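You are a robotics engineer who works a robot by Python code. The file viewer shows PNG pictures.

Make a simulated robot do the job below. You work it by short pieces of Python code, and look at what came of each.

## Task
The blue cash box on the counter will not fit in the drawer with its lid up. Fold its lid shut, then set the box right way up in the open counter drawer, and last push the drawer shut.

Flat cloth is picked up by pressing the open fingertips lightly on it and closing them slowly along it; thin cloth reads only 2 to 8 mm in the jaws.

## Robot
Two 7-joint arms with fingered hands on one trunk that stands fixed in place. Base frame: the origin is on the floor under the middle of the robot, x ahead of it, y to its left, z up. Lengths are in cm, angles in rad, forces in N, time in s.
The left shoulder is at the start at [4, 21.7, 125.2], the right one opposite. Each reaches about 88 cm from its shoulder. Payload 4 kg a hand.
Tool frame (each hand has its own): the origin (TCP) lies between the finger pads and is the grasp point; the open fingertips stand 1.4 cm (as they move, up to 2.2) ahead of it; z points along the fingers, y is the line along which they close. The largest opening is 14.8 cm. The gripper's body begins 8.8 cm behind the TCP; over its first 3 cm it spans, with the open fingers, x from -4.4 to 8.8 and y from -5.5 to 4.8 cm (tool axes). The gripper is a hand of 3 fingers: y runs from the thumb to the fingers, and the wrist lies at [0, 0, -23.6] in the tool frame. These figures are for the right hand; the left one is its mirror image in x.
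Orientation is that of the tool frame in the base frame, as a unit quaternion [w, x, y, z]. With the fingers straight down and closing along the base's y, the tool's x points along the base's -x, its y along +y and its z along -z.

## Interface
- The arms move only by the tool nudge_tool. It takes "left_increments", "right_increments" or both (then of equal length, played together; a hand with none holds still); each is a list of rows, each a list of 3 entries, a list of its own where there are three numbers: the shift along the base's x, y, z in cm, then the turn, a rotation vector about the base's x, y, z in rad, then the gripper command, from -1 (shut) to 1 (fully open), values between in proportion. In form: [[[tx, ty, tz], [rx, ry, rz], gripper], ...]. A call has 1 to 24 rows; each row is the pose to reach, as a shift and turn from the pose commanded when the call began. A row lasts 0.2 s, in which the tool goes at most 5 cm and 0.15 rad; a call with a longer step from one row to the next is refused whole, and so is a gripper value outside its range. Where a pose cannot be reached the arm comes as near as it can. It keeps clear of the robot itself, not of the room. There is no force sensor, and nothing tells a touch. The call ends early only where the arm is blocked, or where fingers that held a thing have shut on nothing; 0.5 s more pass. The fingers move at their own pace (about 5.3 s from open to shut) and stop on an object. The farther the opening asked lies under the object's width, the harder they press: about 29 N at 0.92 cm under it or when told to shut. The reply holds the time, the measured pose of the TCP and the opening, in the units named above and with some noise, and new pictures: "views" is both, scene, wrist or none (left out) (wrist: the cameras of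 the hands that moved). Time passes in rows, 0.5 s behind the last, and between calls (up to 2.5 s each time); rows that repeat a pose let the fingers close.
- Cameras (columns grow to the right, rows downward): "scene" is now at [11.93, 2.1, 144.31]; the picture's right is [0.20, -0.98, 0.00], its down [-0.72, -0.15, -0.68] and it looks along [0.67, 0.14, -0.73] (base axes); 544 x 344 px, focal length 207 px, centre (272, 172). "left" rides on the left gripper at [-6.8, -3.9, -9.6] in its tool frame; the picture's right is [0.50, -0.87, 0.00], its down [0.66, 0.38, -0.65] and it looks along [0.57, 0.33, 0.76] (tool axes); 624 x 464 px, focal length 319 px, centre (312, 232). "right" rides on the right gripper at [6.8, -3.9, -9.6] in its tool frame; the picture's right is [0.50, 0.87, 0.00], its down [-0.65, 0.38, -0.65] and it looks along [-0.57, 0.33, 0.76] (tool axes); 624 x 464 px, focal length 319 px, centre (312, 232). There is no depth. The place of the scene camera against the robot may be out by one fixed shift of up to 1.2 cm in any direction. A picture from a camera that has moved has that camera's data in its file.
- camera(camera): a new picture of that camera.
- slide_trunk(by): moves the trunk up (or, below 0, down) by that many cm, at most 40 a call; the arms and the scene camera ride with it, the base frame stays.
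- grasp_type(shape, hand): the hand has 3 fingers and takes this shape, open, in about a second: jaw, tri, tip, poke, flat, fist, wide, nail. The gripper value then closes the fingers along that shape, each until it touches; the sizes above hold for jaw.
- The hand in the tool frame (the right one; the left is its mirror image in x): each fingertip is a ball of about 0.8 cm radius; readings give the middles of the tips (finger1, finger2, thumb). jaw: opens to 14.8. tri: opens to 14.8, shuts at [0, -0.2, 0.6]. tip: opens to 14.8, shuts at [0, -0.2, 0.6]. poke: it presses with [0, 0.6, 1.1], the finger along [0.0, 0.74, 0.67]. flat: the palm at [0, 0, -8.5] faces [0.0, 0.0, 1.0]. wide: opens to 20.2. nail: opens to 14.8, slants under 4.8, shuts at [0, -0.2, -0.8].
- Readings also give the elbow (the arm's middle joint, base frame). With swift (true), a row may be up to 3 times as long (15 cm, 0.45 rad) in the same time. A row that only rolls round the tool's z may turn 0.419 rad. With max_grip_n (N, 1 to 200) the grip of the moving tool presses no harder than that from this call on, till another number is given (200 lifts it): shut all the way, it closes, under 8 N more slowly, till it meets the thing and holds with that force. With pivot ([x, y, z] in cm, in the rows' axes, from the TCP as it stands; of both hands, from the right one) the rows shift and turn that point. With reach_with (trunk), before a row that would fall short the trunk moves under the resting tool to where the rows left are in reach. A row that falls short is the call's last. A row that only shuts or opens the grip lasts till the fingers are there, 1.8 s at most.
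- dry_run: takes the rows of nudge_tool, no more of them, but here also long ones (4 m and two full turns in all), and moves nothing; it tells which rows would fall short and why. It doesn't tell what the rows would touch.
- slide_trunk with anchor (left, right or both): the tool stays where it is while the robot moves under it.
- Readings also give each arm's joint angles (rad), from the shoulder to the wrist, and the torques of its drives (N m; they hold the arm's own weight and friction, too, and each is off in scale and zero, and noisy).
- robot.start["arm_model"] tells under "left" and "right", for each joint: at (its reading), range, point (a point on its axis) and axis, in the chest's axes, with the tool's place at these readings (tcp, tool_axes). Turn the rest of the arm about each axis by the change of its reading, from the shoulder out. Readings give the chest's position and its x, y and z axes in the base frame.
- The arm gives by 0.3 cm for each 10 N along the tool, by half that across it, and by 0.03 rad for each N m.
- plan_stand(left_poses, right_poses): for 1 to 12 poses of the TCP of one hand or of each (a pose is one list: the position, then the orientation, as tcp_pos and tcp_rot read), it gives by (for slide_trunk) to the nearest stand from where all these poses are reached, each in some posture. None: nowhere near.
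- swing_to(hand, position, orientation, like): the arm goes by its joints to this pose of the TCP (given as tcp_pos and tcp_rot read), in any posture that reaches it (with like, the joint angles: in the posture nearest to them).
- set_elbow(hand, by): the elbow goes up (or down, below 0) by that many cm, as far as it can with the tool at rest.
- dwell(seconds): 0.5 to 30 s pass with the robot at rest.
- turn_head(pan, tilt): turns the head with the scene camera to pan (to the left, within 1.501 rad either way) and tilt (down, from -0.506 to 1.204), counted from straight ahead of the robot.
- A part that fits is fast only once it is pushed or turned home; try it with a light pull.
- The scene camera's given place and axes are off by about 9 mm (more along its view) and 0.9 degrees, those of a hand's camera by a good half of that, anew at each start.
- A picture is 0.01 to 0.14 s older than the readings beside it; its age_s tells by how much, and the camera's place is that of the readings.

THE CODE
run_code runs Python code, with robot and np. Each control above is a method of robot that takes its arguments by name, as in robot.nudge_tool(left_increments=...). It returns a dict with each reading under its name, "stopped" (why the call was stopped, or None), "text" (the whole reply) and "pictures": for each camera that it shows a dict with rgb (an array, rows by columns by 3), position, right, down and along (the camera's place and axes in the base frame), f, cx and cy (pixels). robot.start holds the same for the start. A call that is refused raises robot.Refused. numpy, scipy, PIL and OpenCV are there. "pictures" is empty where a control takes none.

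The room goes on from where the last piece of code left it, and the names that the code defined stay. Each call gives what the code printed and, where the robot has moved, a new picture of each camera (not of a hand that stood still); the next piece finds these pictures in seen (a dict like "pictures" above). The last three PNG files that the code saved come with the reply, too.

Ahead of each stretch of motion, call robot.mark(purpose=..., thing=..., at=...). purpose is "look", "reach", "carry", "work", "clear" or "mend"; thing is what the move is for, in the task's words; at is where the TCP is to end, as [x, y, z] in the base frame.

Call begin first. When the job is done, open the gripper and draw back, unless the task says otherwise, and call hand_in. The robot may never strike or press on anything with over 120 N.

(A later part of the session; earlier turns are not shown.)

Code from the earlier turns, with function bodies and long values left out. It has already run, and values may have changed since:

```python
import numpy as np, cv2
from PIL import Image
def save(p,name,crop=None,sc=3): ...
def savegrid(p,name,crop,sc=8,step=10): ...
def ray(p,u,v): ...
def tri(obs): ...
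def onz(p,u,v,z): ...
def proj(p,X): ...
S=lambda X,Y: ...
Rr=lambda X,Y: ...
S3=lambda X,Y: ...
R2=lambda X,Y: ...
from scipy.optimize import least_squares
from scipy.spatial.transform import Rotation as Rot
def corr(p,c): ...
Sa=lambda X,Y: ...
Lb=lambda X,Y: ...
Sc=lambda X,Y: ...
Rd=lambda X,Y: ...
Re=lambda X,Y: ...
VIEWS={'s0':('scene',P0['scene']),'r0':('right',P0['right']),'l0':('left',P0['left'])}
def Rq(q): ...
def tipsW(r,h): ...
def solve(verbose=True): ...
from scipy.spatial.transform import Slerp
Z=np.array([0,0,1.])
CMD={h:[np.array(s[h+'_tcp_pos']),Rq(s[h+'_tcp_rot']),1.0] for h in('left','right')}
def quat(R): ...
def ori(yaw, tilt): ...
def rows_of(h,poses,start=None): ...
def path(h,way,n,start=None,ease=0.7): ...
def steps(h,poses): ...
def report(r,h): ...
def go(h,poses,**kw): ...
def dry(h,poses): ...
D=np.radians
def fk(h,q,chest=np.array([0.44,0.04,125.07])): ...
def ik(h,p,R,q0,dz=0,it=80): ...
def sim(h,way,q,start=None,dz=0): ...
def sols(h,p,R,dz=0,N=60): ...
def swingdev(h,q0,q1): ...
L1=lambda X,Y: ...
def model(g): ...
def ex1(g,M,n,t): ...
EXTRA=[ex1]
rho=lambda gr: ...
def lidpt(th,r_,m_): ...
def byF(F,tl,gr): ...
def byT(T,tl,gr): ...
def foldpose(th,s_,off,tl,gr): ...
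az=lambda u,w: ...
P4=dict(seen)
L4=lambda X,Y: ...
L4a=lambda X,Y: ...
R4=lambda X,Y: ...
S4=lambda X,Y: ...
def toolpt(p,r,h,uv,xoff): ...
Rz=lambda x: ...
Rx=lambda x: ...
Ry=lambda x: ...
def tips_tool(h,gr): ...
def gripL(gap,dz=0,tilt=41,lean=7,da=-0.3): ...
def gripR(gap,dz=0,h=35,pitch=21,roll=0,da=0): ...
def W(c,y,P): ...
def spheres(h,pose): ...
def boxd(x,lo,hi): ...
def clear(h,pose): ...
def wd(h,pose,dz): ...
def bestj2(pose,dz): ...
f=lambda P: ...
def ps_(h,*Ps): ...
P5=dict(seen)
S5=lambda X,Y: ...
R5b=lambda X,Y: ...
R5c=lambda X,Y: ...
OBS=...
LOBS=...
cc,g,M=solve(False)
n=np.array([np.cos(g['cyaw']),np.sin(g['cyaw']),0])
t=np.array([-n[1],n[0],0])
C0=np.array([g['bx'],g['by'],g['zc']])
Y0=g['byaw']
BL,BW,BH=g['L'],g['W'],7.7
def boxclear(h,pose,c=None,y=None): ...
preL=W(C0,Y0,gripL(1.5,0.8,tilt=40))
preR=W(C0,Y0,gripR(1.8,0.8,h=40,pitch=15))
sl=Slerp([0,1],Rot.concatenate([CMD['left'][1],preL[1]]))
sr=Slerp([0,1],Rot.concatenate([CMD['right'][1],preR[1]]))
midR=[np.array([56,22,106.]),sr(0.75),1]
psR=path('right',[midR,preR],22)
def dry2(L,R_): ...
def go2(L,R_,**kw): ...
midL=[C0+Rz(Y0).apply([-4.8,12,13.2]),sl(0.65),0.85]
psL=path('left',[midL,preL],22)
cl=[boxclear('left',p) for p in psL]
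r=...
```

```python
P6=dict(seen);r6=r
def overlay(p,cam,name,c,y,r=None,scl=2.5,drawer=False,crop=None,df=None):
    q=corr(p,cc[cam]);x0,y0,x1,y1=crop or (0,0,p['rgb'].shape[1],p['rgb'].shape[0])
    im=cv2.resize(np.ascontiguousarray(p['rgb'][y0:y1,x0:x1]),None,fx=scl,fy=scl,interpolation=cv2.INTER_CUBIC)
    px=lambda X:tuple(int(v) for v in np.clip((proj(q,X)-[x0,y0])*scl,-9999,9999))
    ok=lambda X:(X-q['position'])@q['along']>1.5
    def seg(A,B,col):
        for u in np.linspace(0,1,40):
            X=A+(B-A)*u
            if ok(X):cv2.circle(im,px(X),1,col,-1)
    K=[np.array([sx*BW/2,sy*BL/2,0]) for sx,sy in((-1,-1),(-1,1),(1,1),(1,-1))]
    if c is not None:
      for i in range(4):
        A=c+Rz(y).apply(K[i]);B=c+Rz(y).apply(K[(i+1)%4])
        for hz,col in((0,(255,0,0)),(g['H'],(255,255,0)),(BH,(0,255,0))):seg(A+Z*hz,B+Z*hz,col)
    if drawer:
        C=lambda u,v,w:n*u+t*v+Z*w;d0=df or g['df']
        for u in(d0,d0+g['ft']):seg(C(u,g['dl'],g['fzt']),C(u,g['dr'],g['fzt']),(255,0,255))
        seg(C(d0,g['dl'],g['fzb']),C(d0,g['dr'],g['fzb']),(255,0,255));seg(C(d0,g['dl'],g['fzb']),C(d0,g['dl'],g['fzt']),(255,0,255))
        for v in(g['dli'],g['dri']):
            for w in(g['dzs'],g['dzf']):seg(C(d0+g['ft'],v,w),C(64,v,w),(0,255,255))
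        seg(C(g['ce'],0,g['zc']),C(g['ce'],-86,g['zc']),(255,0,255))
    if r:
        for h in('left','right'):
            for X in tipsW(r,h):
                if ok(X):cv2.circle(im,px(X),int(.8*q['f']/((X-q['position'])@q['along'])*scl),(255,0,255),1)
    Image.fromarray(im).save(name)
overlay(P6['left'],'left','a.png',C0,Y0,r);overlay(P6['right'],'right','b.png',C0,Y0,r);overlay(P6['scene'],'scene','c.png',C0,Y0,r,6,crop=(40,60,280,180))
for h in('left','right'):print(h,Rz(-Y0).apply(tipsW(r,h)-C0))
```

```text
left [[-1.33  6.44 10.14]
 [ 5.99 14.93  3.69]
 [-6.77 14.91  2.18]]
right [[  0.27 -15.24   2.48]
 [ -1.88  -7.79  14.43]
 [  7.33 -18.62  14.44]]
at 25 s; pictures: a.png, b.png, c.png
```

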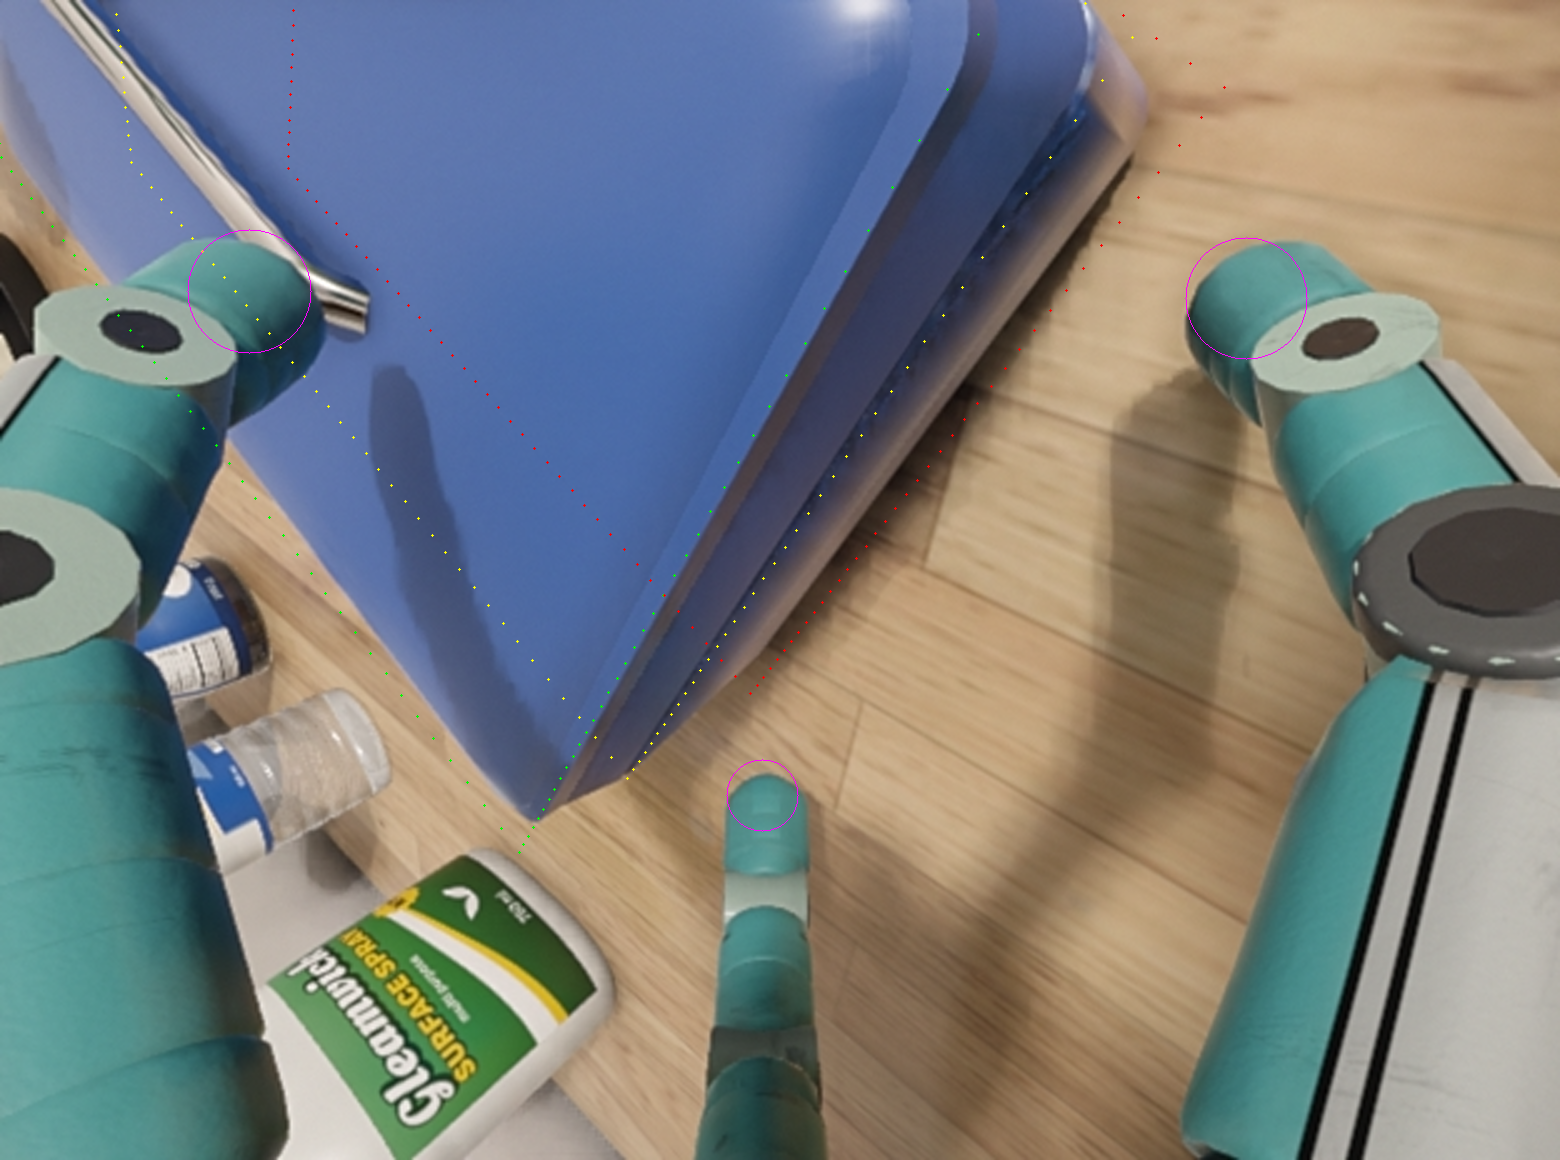

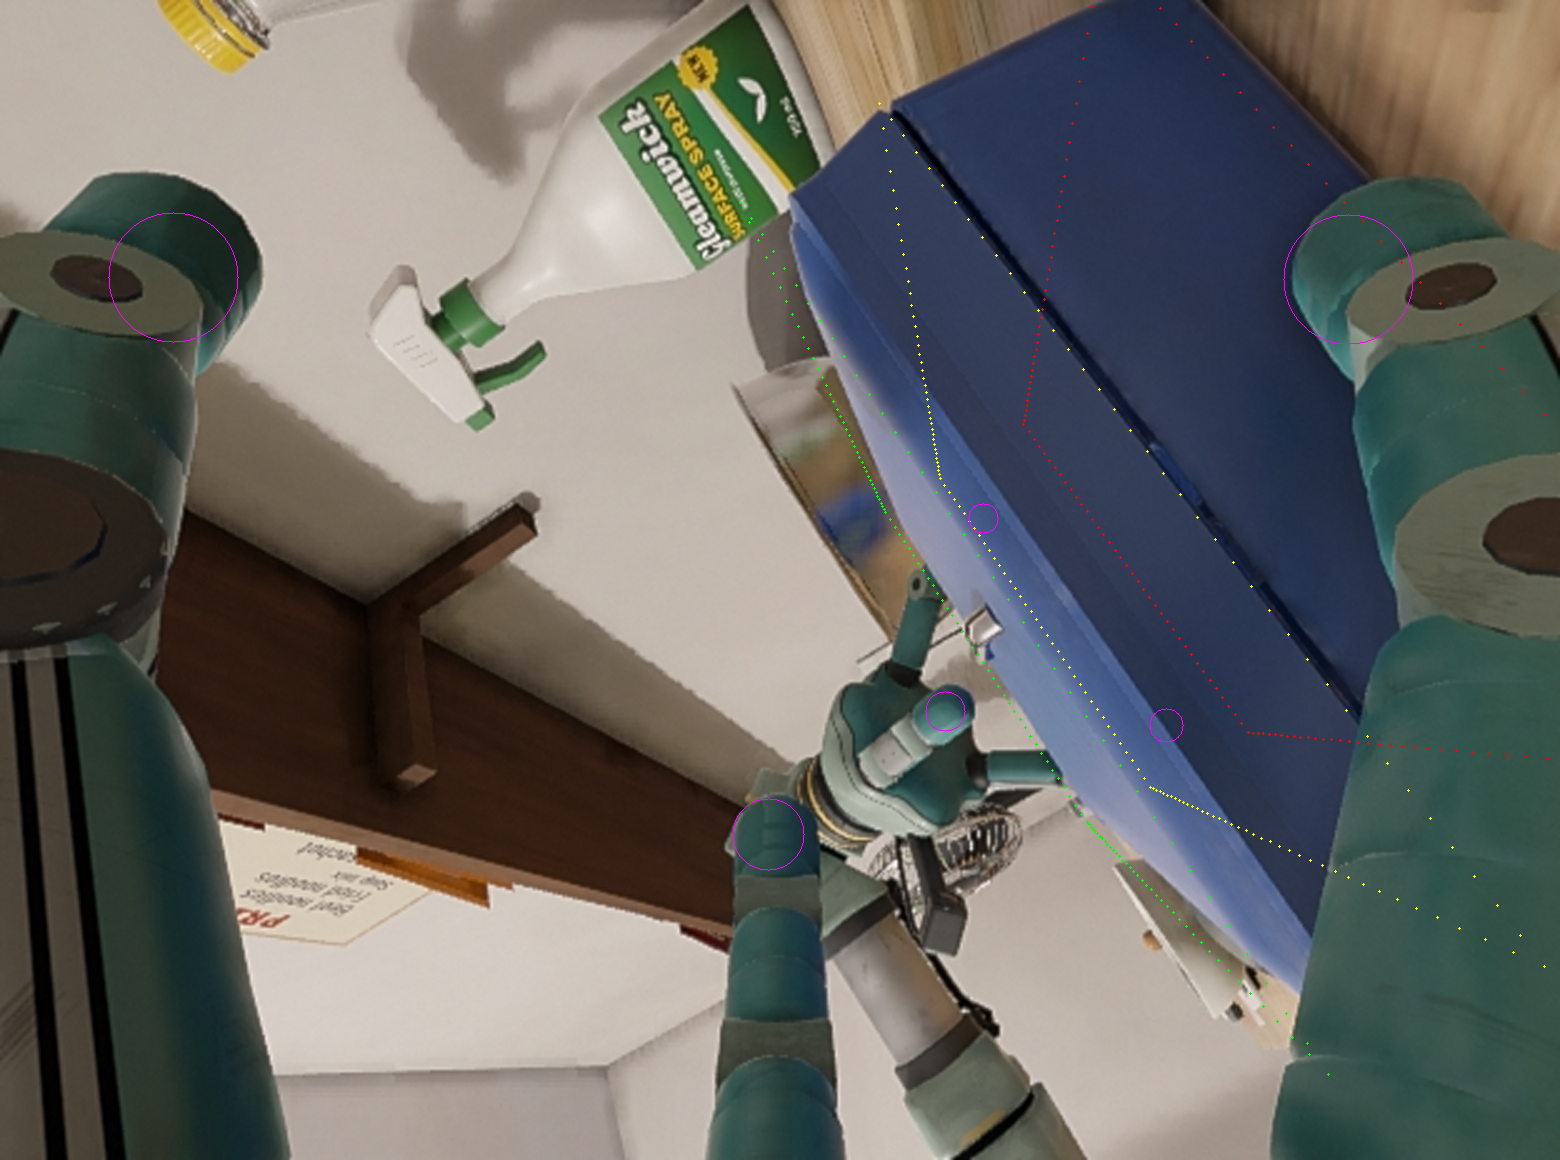

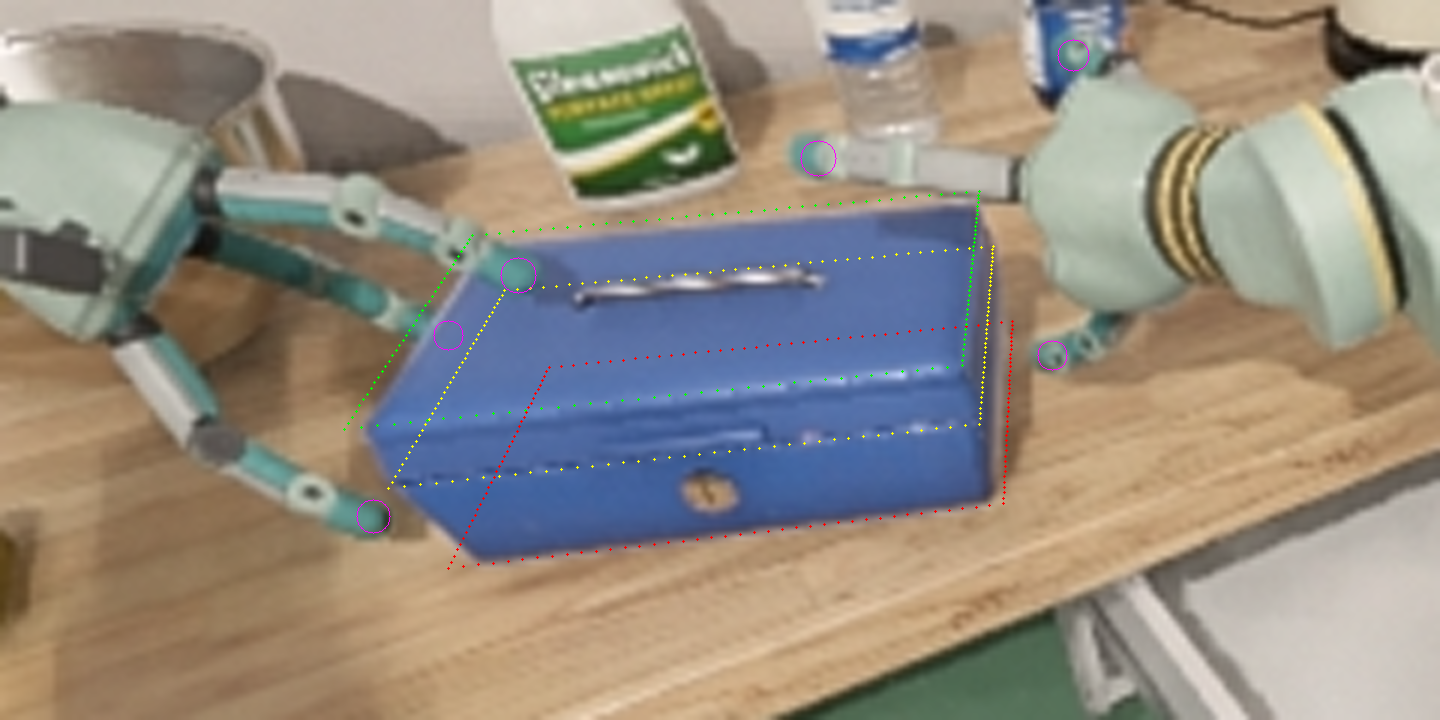

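```python
GL=0.72
kL=dict(tilt=40,lean=6.5,da=-0.1);kR=dict(h=40,pitch=15,da=-0.1)
gl,gr_=-0.75,-1.1
psL=path('left',[W(C0,Y0,gripL(0.3,0,**kL)),W(C0,Y0,gripL(gl,0,**kL))],9)
psR=path('right',[W(C0,Y0,gripR(0.3,0,**kR)),W(C0,Y0,gripR(gr_,0,**kR))],9)
def wrench(h,r,ref):
    x,Rm,P,Ax=fk(h,r[h+'_joint angles'],np.array(r['chest position']))
    T=tipsW(r,h);c=T[0] if h=='right' else (T[1]+T[2])/2
    J=np.cross(Ax,c-P)/100
    return np.linalg.lstsq(J,np.array(r[h+'_joint torques'])-ref[h+'_joint torques'],rcond=None)[0]
def state(r,c,y):
    for h in('left','right'):
        p,R,gr=CMD[h];Tm=tipsW(r,h);Tc=p+R.apply(tips_tool(h,gr))
        print(h,'tips(box)',Rz(-y).apply(Tm-c).round(2).tolist(),'\n   defl',Rz(-y).apply(Tm-Tc).round(2).tolist(),'tcp defl',Rz(-y).apply(np.array(r[h+'_tcp_pos'])-p))
if dry2(psL,psR):
    robot.mark(purpose='reach',thing='blue cash box',at=psL[-1][0].tolist())
    r=go2(psL,psR);state(r,C0,Y0)
    for h in('left','right'):print(h,'F',Rz(-Y0).apply(wrench(h,r,r6)))
```

```text
every row is in reach
left fingertips at the last pose, as now bent (base frame): [[54.9, 50.0, 100.7], [58.3, 60.7, 94.2], [46.6, 55.9, 92.8]]
right fingertips at the last pose, as now bent (base frame): [[61.9, 35.1, 93.4], [57.0, 41.2, 105.3], [69.6, 34.6, 105.3]]
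stopped None clock 27.4 chest [0.5, 0.34, 110.17]
left tcp [52.99, 55.9, 96.32] cmd [53.1  55.82 96.36] rot err [-0.0, 0.002, 0.002] w 12.66
 tips [[-6.18, 3.6, 0.59], [6.42, 3.59, 0.58], [-0.03, -7.24, 0.62]] 
 q [1.52, 1.147, -1.208, 0.707, 2.714, -2.059, 0.159] 
 tau [10.57, 0.12, 5.51, 2.96, 0.86, 0.75, -0.11] elbow [21.55, 53.99, 110.19]
stopped None clock 27.4 chest [0.5, 0.34, 110.17]
right tcp [63.19, 36.42, 101.34] cmd [ 62.65  36.53 101.34] rot err [-0.01, -0.004, 0.004] w 14.77
 tips [[7.24, 3.92, 0.64], [-7.08, 4.1, 0.61], [0.02, -8.22, 0.57]] 
 q [1.524, -0.297, -1.569, 0.85, -1.902, 0.291, 1.185] 
 tau [18.71, -4.83, 6.63, 1.61, 0.64, -0.82, 0.58] elbow [37.75, -8.05, 108.59]
left tips(box) [[-0.91, 4.49, 8.97], [6.11, 12.87, 2.71], [-6.42, 12.69, 1.39]] 
   defl [[-0.02, 0.13, -0.04], [0.05, 0.28, -0.14], [-0.16, 0.1, -0.06]] tcp defl [-0.07  0.12 -0.04]
right tips(box) [[0.53, -12.78, 1.77], [-1.79, -5.03, 13.59], [7.37, -15.91, 13.73]] 
   defl [[0.63, -0.54, -0.03], [0.44, -0.28, -0.09], [0.47, -0.28, 0.05]] tcp defl [ 0.46 -0.3  -0.  ]
left F [-6.64 -1.56  2.55]
right F [ 4.14  7.65 -3.21]
at 27 s; pictures: scene, right, left
```

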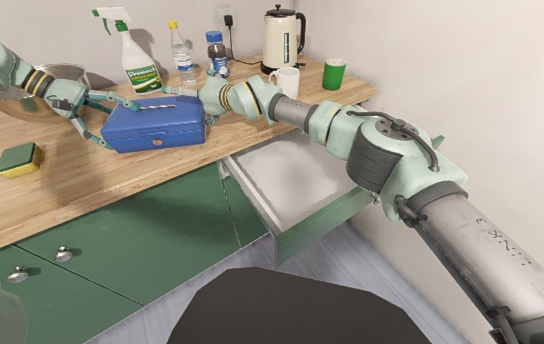

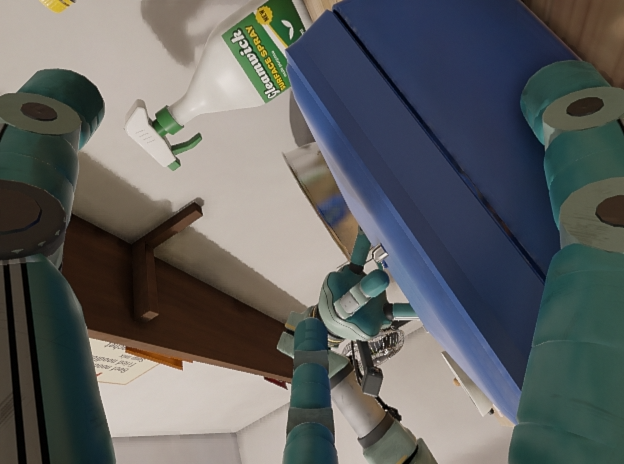

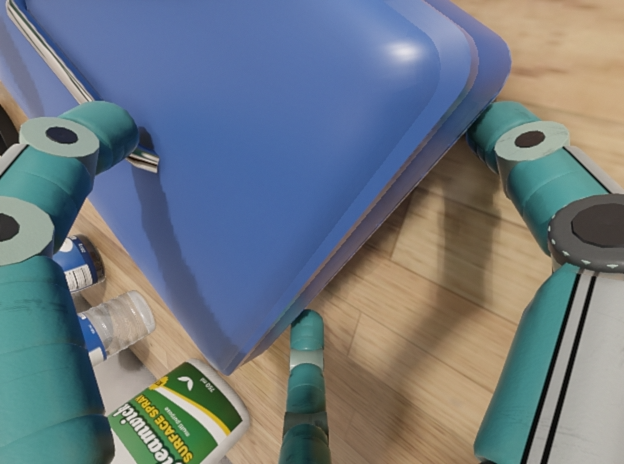

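```python
P7=dict(seen);r7=r
gl,gr_=-1.15,-1.9;kR['da']=-0.4
psL=path('left',[W(C0,Y0,gripL(gl,0,**kL))],4);psR=path('right',[W(C0,Y0,gripR(gr_,0,**kR))],4)
if dry2(psL,psR):
    robot.mark(purpose='reach',thing='blue cash box',at=psL[-1][0].tolist())
    r=go2(psL,psR);state(r,C0,Y0)
    for h in('left','right'):print(h,'F',Rz(-Y0).apply(wrench(h,r,r6)))
```

```text
every row is in reach
left fingertips at the last pose, as now bent (base frame): [[55.0, 49.9, 100.5], [58.3, 60.3, 94.3], [46.9, 55.5, 92.9]]
right fingertips at the last pose, as now bent (base frame): [[61.5, 35.6, 93.3], [56.4, 41.8, 105.3], [69.0, 35.3, 105.3]]
stopped None clock 28.8 chest [0.54, 0.37, 110.17]
left tcp [53.04, 55.86, 96.33] cmd [53.25 55.45 96.36] rot err [0.01, 0.005, 0.003] w 12.75
 tips [[-6.18, 3.6, 0.59], [6.46, 3.56, 0.63], [-0.05, -7.27, 0.61]] 
 q [1.52, 1.15, -1.21, 0.721, 2.704, -2.054, 0.166] 
 tau [11.26, -2.66, 6.44, 4.59, 2.11, 1.69, -0.04] elbow [21.37, 53.78, 110.29]
stopped None clock 28.8 chest [0.54, 0.37, 110.17]
right tcp [62.77, 36.77, 101.38] cmd [ 62.07  37.15 101.34] rot err [-0.026, -0.019, 0.003] w 14.77
 tips [[7.41, 3.91, 0.51], [-7.08, 4.1, 0.61], [0.02, -8.22, 0.57]] 
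 q [1.527, -0.298, -1.569, 0.869, -2.004, 0.311, 1.264] 
 tau [17.82, -9.8, 7.59, 5.06, 1.38, -1.12, 1.03] elbow [37.86, -7.91, 108.78]
left tips(box) [[-0.87, 4.38, 8.92], [6.14, 12.85, 2.69], [-6.43, 12.67, 1.42]] 
   defl [[0.01, 0.43, -0.09], [0.08, 0.66, -0.17], [-0.16, 0.48, -0.02]] tcp defl [-0.04  0.46 -0.03]
right tips(box) [[0.27, -12.64, 1.73], [-2.06, -4.47, 13.47], [7.08, -15.36, 13.9]] 
   defl [[0.67, -1.2, -0.07], [0.47, -0.52, -0.21], [0.48, -0.52, 0.22]] tcp defl [ 0.5  -0.62  0.04]
left F [-7.36 -6.73  3.78]
right F [-0.18 12.68 -2.74]
at 29 s; pictures: scene, right
```

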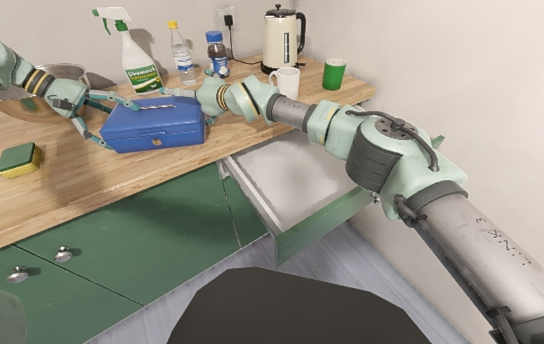

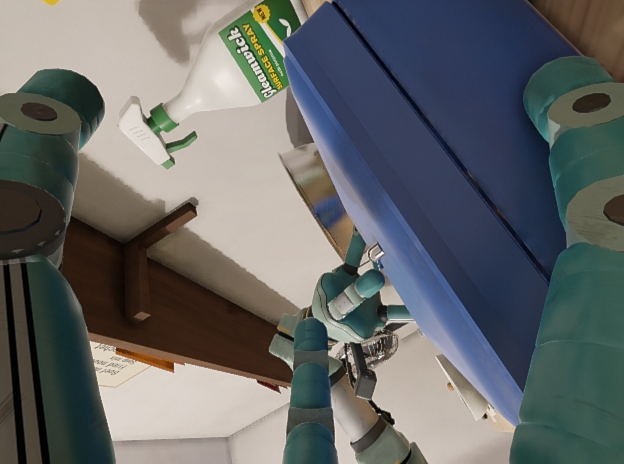

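```python
P8=dict(seen);r8=r
ST=np.array([*C0,Y0,gl,gr_,40,15,-0.4,40])  # box x,y,z,yaw, gapL, gapR, hR, pitchR, daR, tiltL
def both(v):
    return W(v[:3],v[3],gripL(v[4],0,tilt=v[9],lean=6.5,da=-0.1)),W(v[:3],v[3],gripR(v[5],0,h=v[6],pitch=v[7],da=v[8]))
seq=[]
for dz_,dn,sq in((0,0,.5),(0.1,0,1),(0.4,0,1),(0.9,0.1,1),(1.5,0.4,1),(2.1,0.9,1),(2.6,1.5,1),(3,2,1)):
    v=ST.copy();v[:3]+=Z*dz_-n*dn;v[4]-=.2*sq;v[5]-=.5*sq;seq.append(v)
psL,psR=map(list,zip(*[both(v) for v in seq]))
if dry2(psL,psR):
    robot.mark(purpose='carry',thing='blue cash box',at=psL[-1][0].tolist())
    r=go2(psL,psR);ST=seq[-1];state(r,ST[:3],ST[3])
    for h in('left','right'):print(h,'F',Rz(-Y0).apply(wrench(h,r,r6)))
    P9={k:robot.camera(camera=k)['pictures'][k] for k in('scene','right','left')};r9=r
    overlay(P9['scene'],'scene','c.png',ST[:3],ST[3],r,6,crop=(40,60,280,180))
```

```text
every row is in reach
left fingertips at the last pose, as now bent (base frame): [[53.7, 48.3, 103.5], [57.0, 58.7, 97.2], [45.4, 53.9, 95.9]]
right fingertips at the last pose, as now bent (base frame): [[59.9, 34.5, 96.2], [54.8, 40.8, 108.3], [67.4, 34.3, 108.3]]
stopped None clock 31.0 chest [0.66, 0.42, 110.19]
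left tcp [51.55, 54.37, 98.97] cmd [51.91 53.85 99.36] rot err [0.015, 0.017, 0.001] w 12.5
 tips [[-5.86, 3.36, 0.65], [6.61, 3.0, 0.54], [-0.02, -7.56, 0.51]] 
 q [1.559, 1.222, -1.21, 0.906, 2.712, -2.056, 0.298] 
 tau [13.26, -5.94, 9.86, 5.47, 3.75, 3.51, 0.07] elbow [19.27, 54.98, 111.16]
stopped None clock 31.0 chest [0.66, 0.42, 110.19]
right tcp [61.28, 35.61, 103.83] cmd [ 60.47  36.2  104.34] rot err [-0.037, -0.015, 0.003] w 14.79
 tips [[7.38, 4.3, 0.47], [-7.08, 4.1, 0.61], [0.02, -8.22, 0.57]] 
 q [1.557, -0.23, -1.517, 1.04, -2.241, 0.433, 1.442] 
 tau [22.59, -11.9, 12.49, 5.78, 1.35, -3.27, 1.19] elbow [39.02, -10.52, 109.64]
left tips(box) [[-0.96, 4.58, 8.21], [5.64, 13.19, 2.06], [-6.78, 12.87, 1.08]] 
   defl [[-0.08, 0.82, -0.8], [-0.42, 1.2, -0.79], [-0.52, 0.88, -0.36]] tcp defl [-0.14  0.62 -0.39]
right tips(box) [[-0.05, -12.24, 1.04], [-2.01, -4.18, 12.89], [7.14, -15.06, 13.34]] 
   defl [[0.35, -1.3, -0.76], [0.52, -0.72, -0.79], [0.53, -0.73, -0.34]] tcp defl [ 0.53 -0.86 -0.51]
left F [ -3.69 -11.86   7.99]
right F [ 1.22 16.57  6.29]
at 31 s; pictures: scene, right, left, c.png
```

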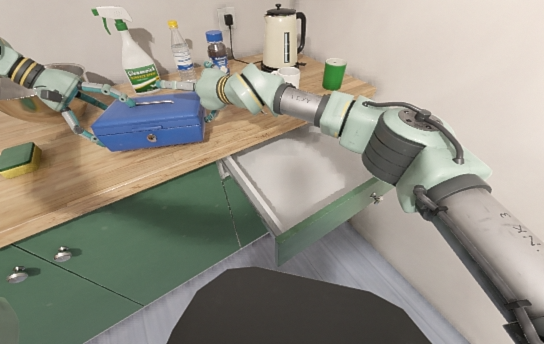

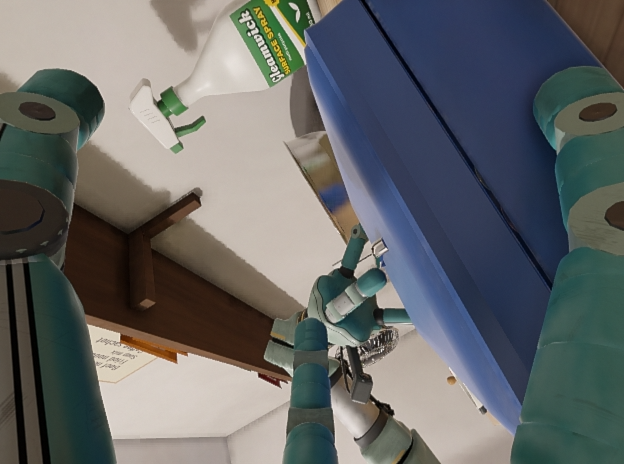

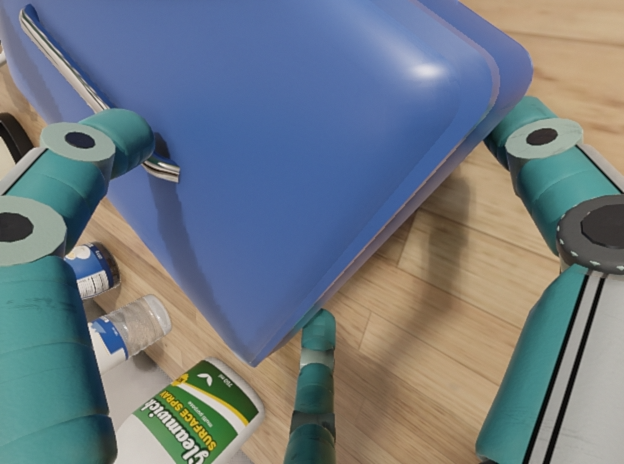

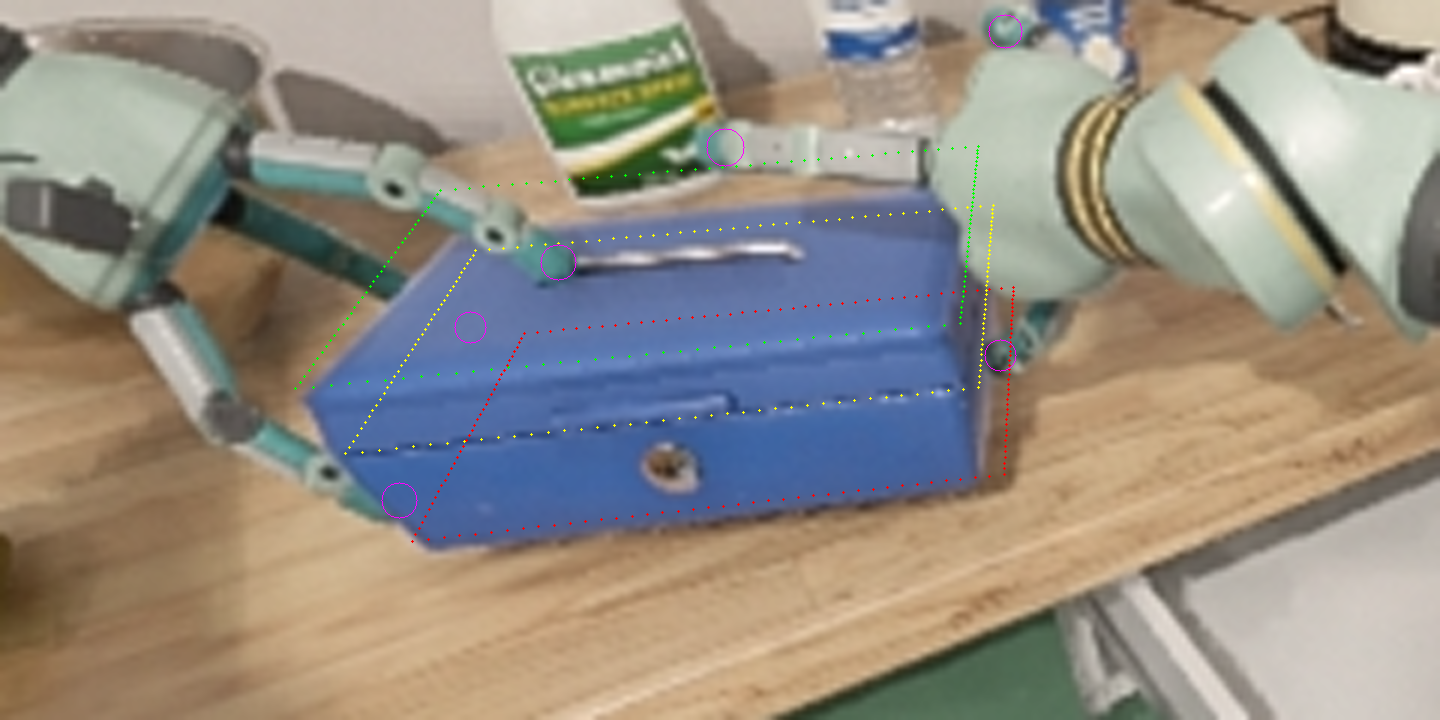

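```python
P9b=dict(seen)
overlay(P9b['left'],'left','a.png',ST[:3],ST[3],r);overlay(P9b['right'],'right','b.png',ST[:3],ST[3],r)
for k,(x0,y0,x1,y1) in(('left',(400,20,540,100)),('left',(200,300,300,375)),('right',(290,0,400,100))):
    A,B=[cv2.cvtColor(p[k]['rgb'][y0:y1,x0:x1],cv2.COLOR_RGB2GRAY).astype(np.float32) for p in(P9,P9b)]
    print(k,cv2.findTransformECC(A,B,np.eye(2,3,dtype=np.float32),cv2.MOTION_TRANSLATION)[1][:,2])
print(robot.camera(camera='scene')['text'])
```

```text
left [0.02 0.01]
left [-0.02 -0.01]
right [0. 0.]
taken
at 31 s; pictures: a.png, b.png
```

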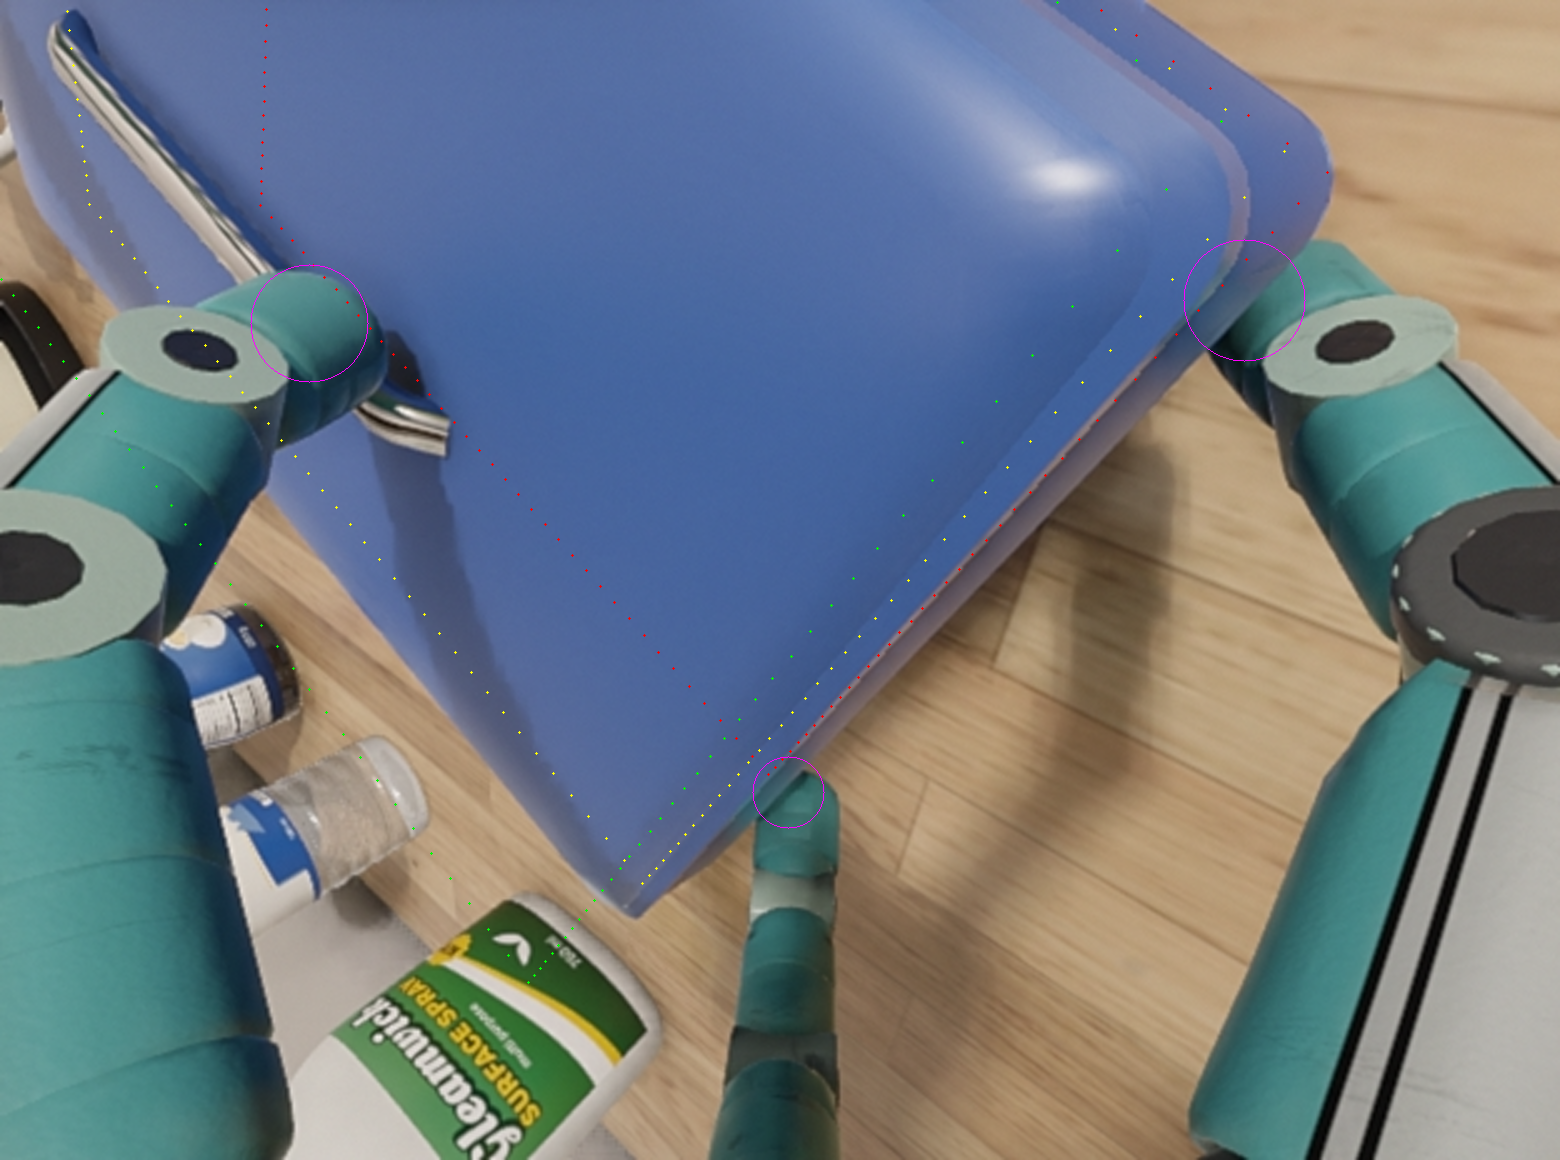

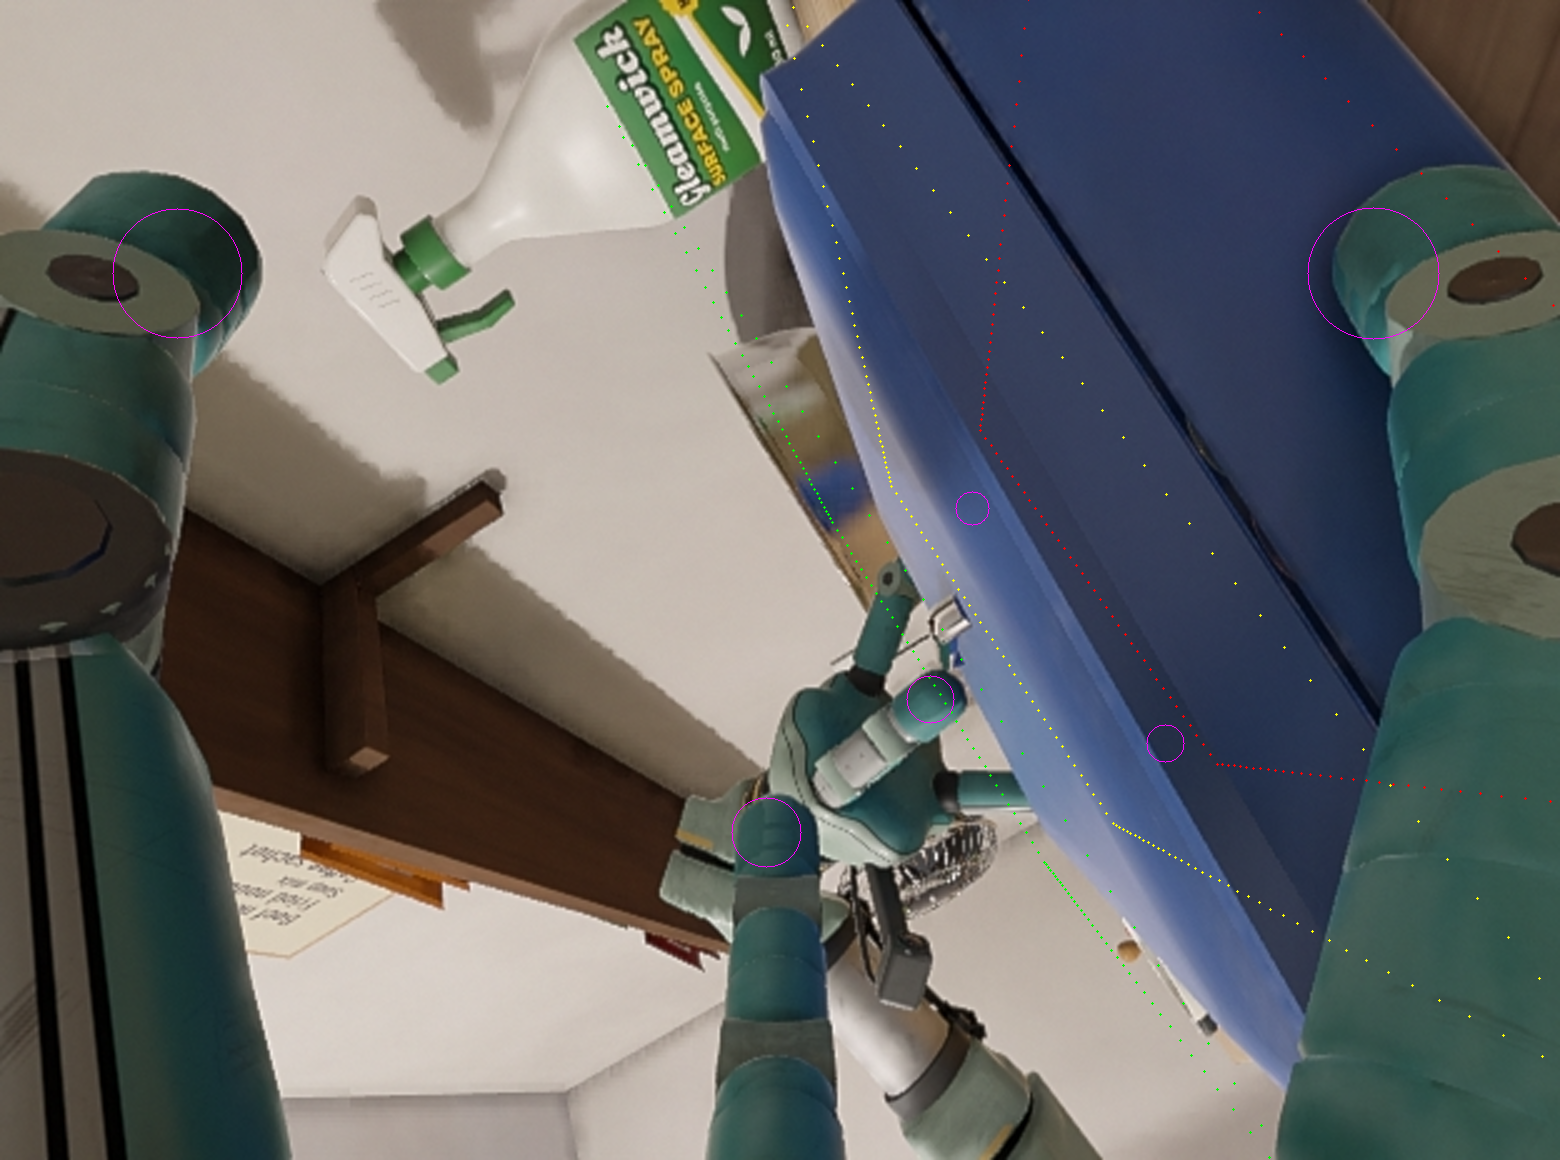

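```python
toB=lambda X:Rz(-Y0).apply(X-C0)
cam=lambda P,k:corr(P[k],cc[k])
hL,e1=tri([(cam(P6,'left'),368/2.5,312/2.5),(cam(P4,'left'),*L4a(850,1100)),(cam(P4,'right'),*R4(640,508))])
hR,e2=tri([(cam(P6,'right'),994/2.5,616/2.5),(cam(P4,'left'),*L4a(196,156)),(cam(P4,'right'),*R4(382,484))])
FB={'hL':toB(hL),'hR':toB(hR),'lock':toB(M['lock'])};print(FB,e1,e2)
LB={'seamR':(np.array([0,-BL/2,g['H']-.07]),np.array([1.,0,0])),'seamF':(np.array([-BW/2,0,g['H']]),np.array([0,1.,0])),'seamL':(np.array([0,BL/2,g['H']+.1]),np.array([1.,0,0]))}
def fitbox(P,pt,ln,c,y):
    def res(x):
        R=Rz(y)*Rot.from_rotvec(x[3:]);o_=c+Rz(y).apply(x[:3]);r=[]
        for k,v,uv in pt:r+=list(proj(cam(P,v),o_+R.apply(FB[k]))-uv)
        for k,v,uv in ln:
            p=cam(P,v);o,d=ray(p,*uv);N=np.cross(o_+R.apply(LB[k][0])-o,R.apply(LB[k][1]));N/=np.linalg.norm(N);r.append(N@d*p['f'])
        return r
    so=least_squares(res,np.zeros(6),loss='soft_l1');x=so.x
    print('offset',x[:3],'deg',np.degrees(x[3:]),'res',np.array(so.fun).round(1))
    return c+Rz(y).apply(x[:3]),Rz(y)*Rot.from_rotvec(x[3:])
u25=lambda X,Y:(X/2.5,Y/2.5);s6=lambda X,Y:(40+X/6,60+Y/6)
o_,R_=fitbox(P9,[('hL','left',u25(448,438)),('hR','left',u25(70,14)),('hR','right',u25(962,608)),('lock','scene',s6(669,467)),('hR','scene',s6(803,256))],
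 [('seamR','right',u25(902,0)),('seamR','right',u25(1380,716)),('seamF','scene',s6(410,447)),('seamF','scene',s6(920,392)),('seamL','left',u25(1270,282)),('seamL','left',u25(850,722)),('seamF','left',u25(1150,0)),('seamF','left',u25(1280,97))],ST[:3],ST[3])
for h in('left','right'):print(h,R_.inv().apply(tipsW(r9,h)-o_).round(2).tolist(),'\n before',toB(tipsW(r8,h)).round(2).tolist())
```

```text
{'hL': array([-0.08,  5.47,  7.85]), 'hR': array([-0.11, -5.67,  7.69]), 'lock': array([-8.75, -0.13,  2.79])} [0.08, 0.1, 0.02] [0.19, 0.14, 0.14]
offset [-0.7   0.73 -0.83] deg [0.28 4.89 0.11] res [-0.6 -2.7  9.2  0.8 -2.1  2.7  0.5  0.7  0.3  0.9 -0.2  0.5  0.7  1.3  0.3 -0.3 -0.8  0.4]
left [[-1.03, 3.89, 8.96], [6.1, 12.47, 3.36], [-6.2, 12.16, 1.33]] 
 before [[-0.87, 4.38, 8.92], [6.14, 12.85, 2.69], [-6.43, 12.67, 1.42]]
right [[0.45, -12.96, 1.98], [-2.49, -4.84, 13.58], [6.56, -15.73, 14.86]] 
 before [[0.27, -12.64, 1.73], [-2.06, -4.47, 13.47], [7.08, -15.36, 13.9]]
at 31 s; pictures: none, as the robot has not moved
```

```python
END=np.array([*(n*44.3+t*-44+Z*(g['dzf']+.4)),D(40),-1.8,-3.2,30,28,-0.4,43])
dirn=END[:3]-ST[:3];dirn[2]=0;Ltot=np.linalg.norm(dirn);dirn/=Ltot
seq=[]
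for ds,sq in((0.05,.35),(0.3,.7),(0.8,1),(1.6,1),(2.6,1),(3.6,1),(4.6,1),(5.4,1),(6,1)):
    v=ST.copy();v[:3]+=dirn*ds+Z*ds*.08;v[4]-=.45*sq;v[5]-=.8*sq;v[9]+=3*ds/6;v[3]+=D(1.5)*ds/6;seq.append(v)
psL,psR=map(list,zip(*[both(v) for v in seq]))
print([wd('right',p,-15) for p in psR],[wd('left',p,-15) for p in psL])
if dry2(psL,psR):
    robot.mark(purpose='carry',thing='blue cash box',at=both(END)[0][0].tolist())
    r=go2(psL,psR);ST=seq[-1];state(r,ST[:3],ST[3])
    P10={k:robot.camera(camera=k)['pictures'][k] for k in('scene','right','left')};r10=r
    overlay(P10['left'],'left','a.png',ST[:3],ST[3],r);overlay(P10['right'],'right','b.png',ST[:3],ST[3],r)
    overlay(P10['scene'],'scene','c.png',ST[:3],ST[3],r,6,crop=(40,60,280,180))
```

```text
[59.4, 59.3, 59.2, 58.8, 58.4, 58.0, 57.6, 57.3, 57.1] [61.0, 60.7, 60.3, 59.8, 59.2, 58.5, 57.9, 57.4, 57.0]
every row is in reach
left fingertips at the last pose, as now bent (base frame): [[54.4, 42.5, 104.0], [57.2, 52.6, 97.4], [46.0, 47.3, 96.3]]
right fingertips at the last pose, as now bent (base frame): [[60.4, 29.5, 96.7], [55.5, 35.6, 108.7], [68.2, 29.4, 108.7]]
stopped None clock 33.4 chest [0.66, 0.37, 110.16]
left tcp [52.15, 48.56, 99.59] cmd [52.65 47.52 99.96] rot err [0.024, 0.015, -0.003] w 12.91
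 tips [[-6.01, 3.51, 0.72], [6.91, 2.7, 0.51], [-0.01, -7.9, 0.39]] 
 q [1.494, 1.283, -1.183, 1.204, 2.655, -1.824, 0.389] 
 tau [13.42, -8.23, 11.16, 5.78, 4.77, 4.74, 0.06] elbow [17.13, 55.84, 110.33]
stopped None clock 33.4 chest [0.66, 0.37, 110.16]
right tcp [62.18, 30.14, 104.11] cmd [ 61.23  31.11 104.82] rot err [-0.054, -0.025, -0.008] w 14.77
 tips [[7.2, 4.19, 0.56], [-7.08, 4.1, 0.61], [0.02, -8.22, 0.57]] 
 q [1.588, -0.073, -1.548, 1.199, -2.175, 0.422, 1.415] 
 tau [22.23, -15.99, 13.7, 7.19, 2.22, -4.05, 1.53] elbow [40.14, -15.89, 110.69]
left tips(box) [[-0.91, 4.78, 8.68], [5.69, 13.58, 1.85], [-6.94, 13.22, 1.02]] 
   defl [[0.02, 1.1, -0.75], [-0.38, 2.05, -1.0], [-0.67, 1.68, -0.43]] tcp defl [-0.04  1.15 -0.37]
right tips(box) [[0.0, -11.91, 1.05], [-2.0, -3.69, 12.55], [7.03, -14.66, 13.24]] 
   defl [[0.4, -1.77, -0.75], [0.53, -1.04, -1.13], [0.43, -1.13, -0.44]] tcp defl [ 0.47 -1.27 -0.71]
at 33 s; pictures: scene, right, left, a.png, b.png, c.png
```

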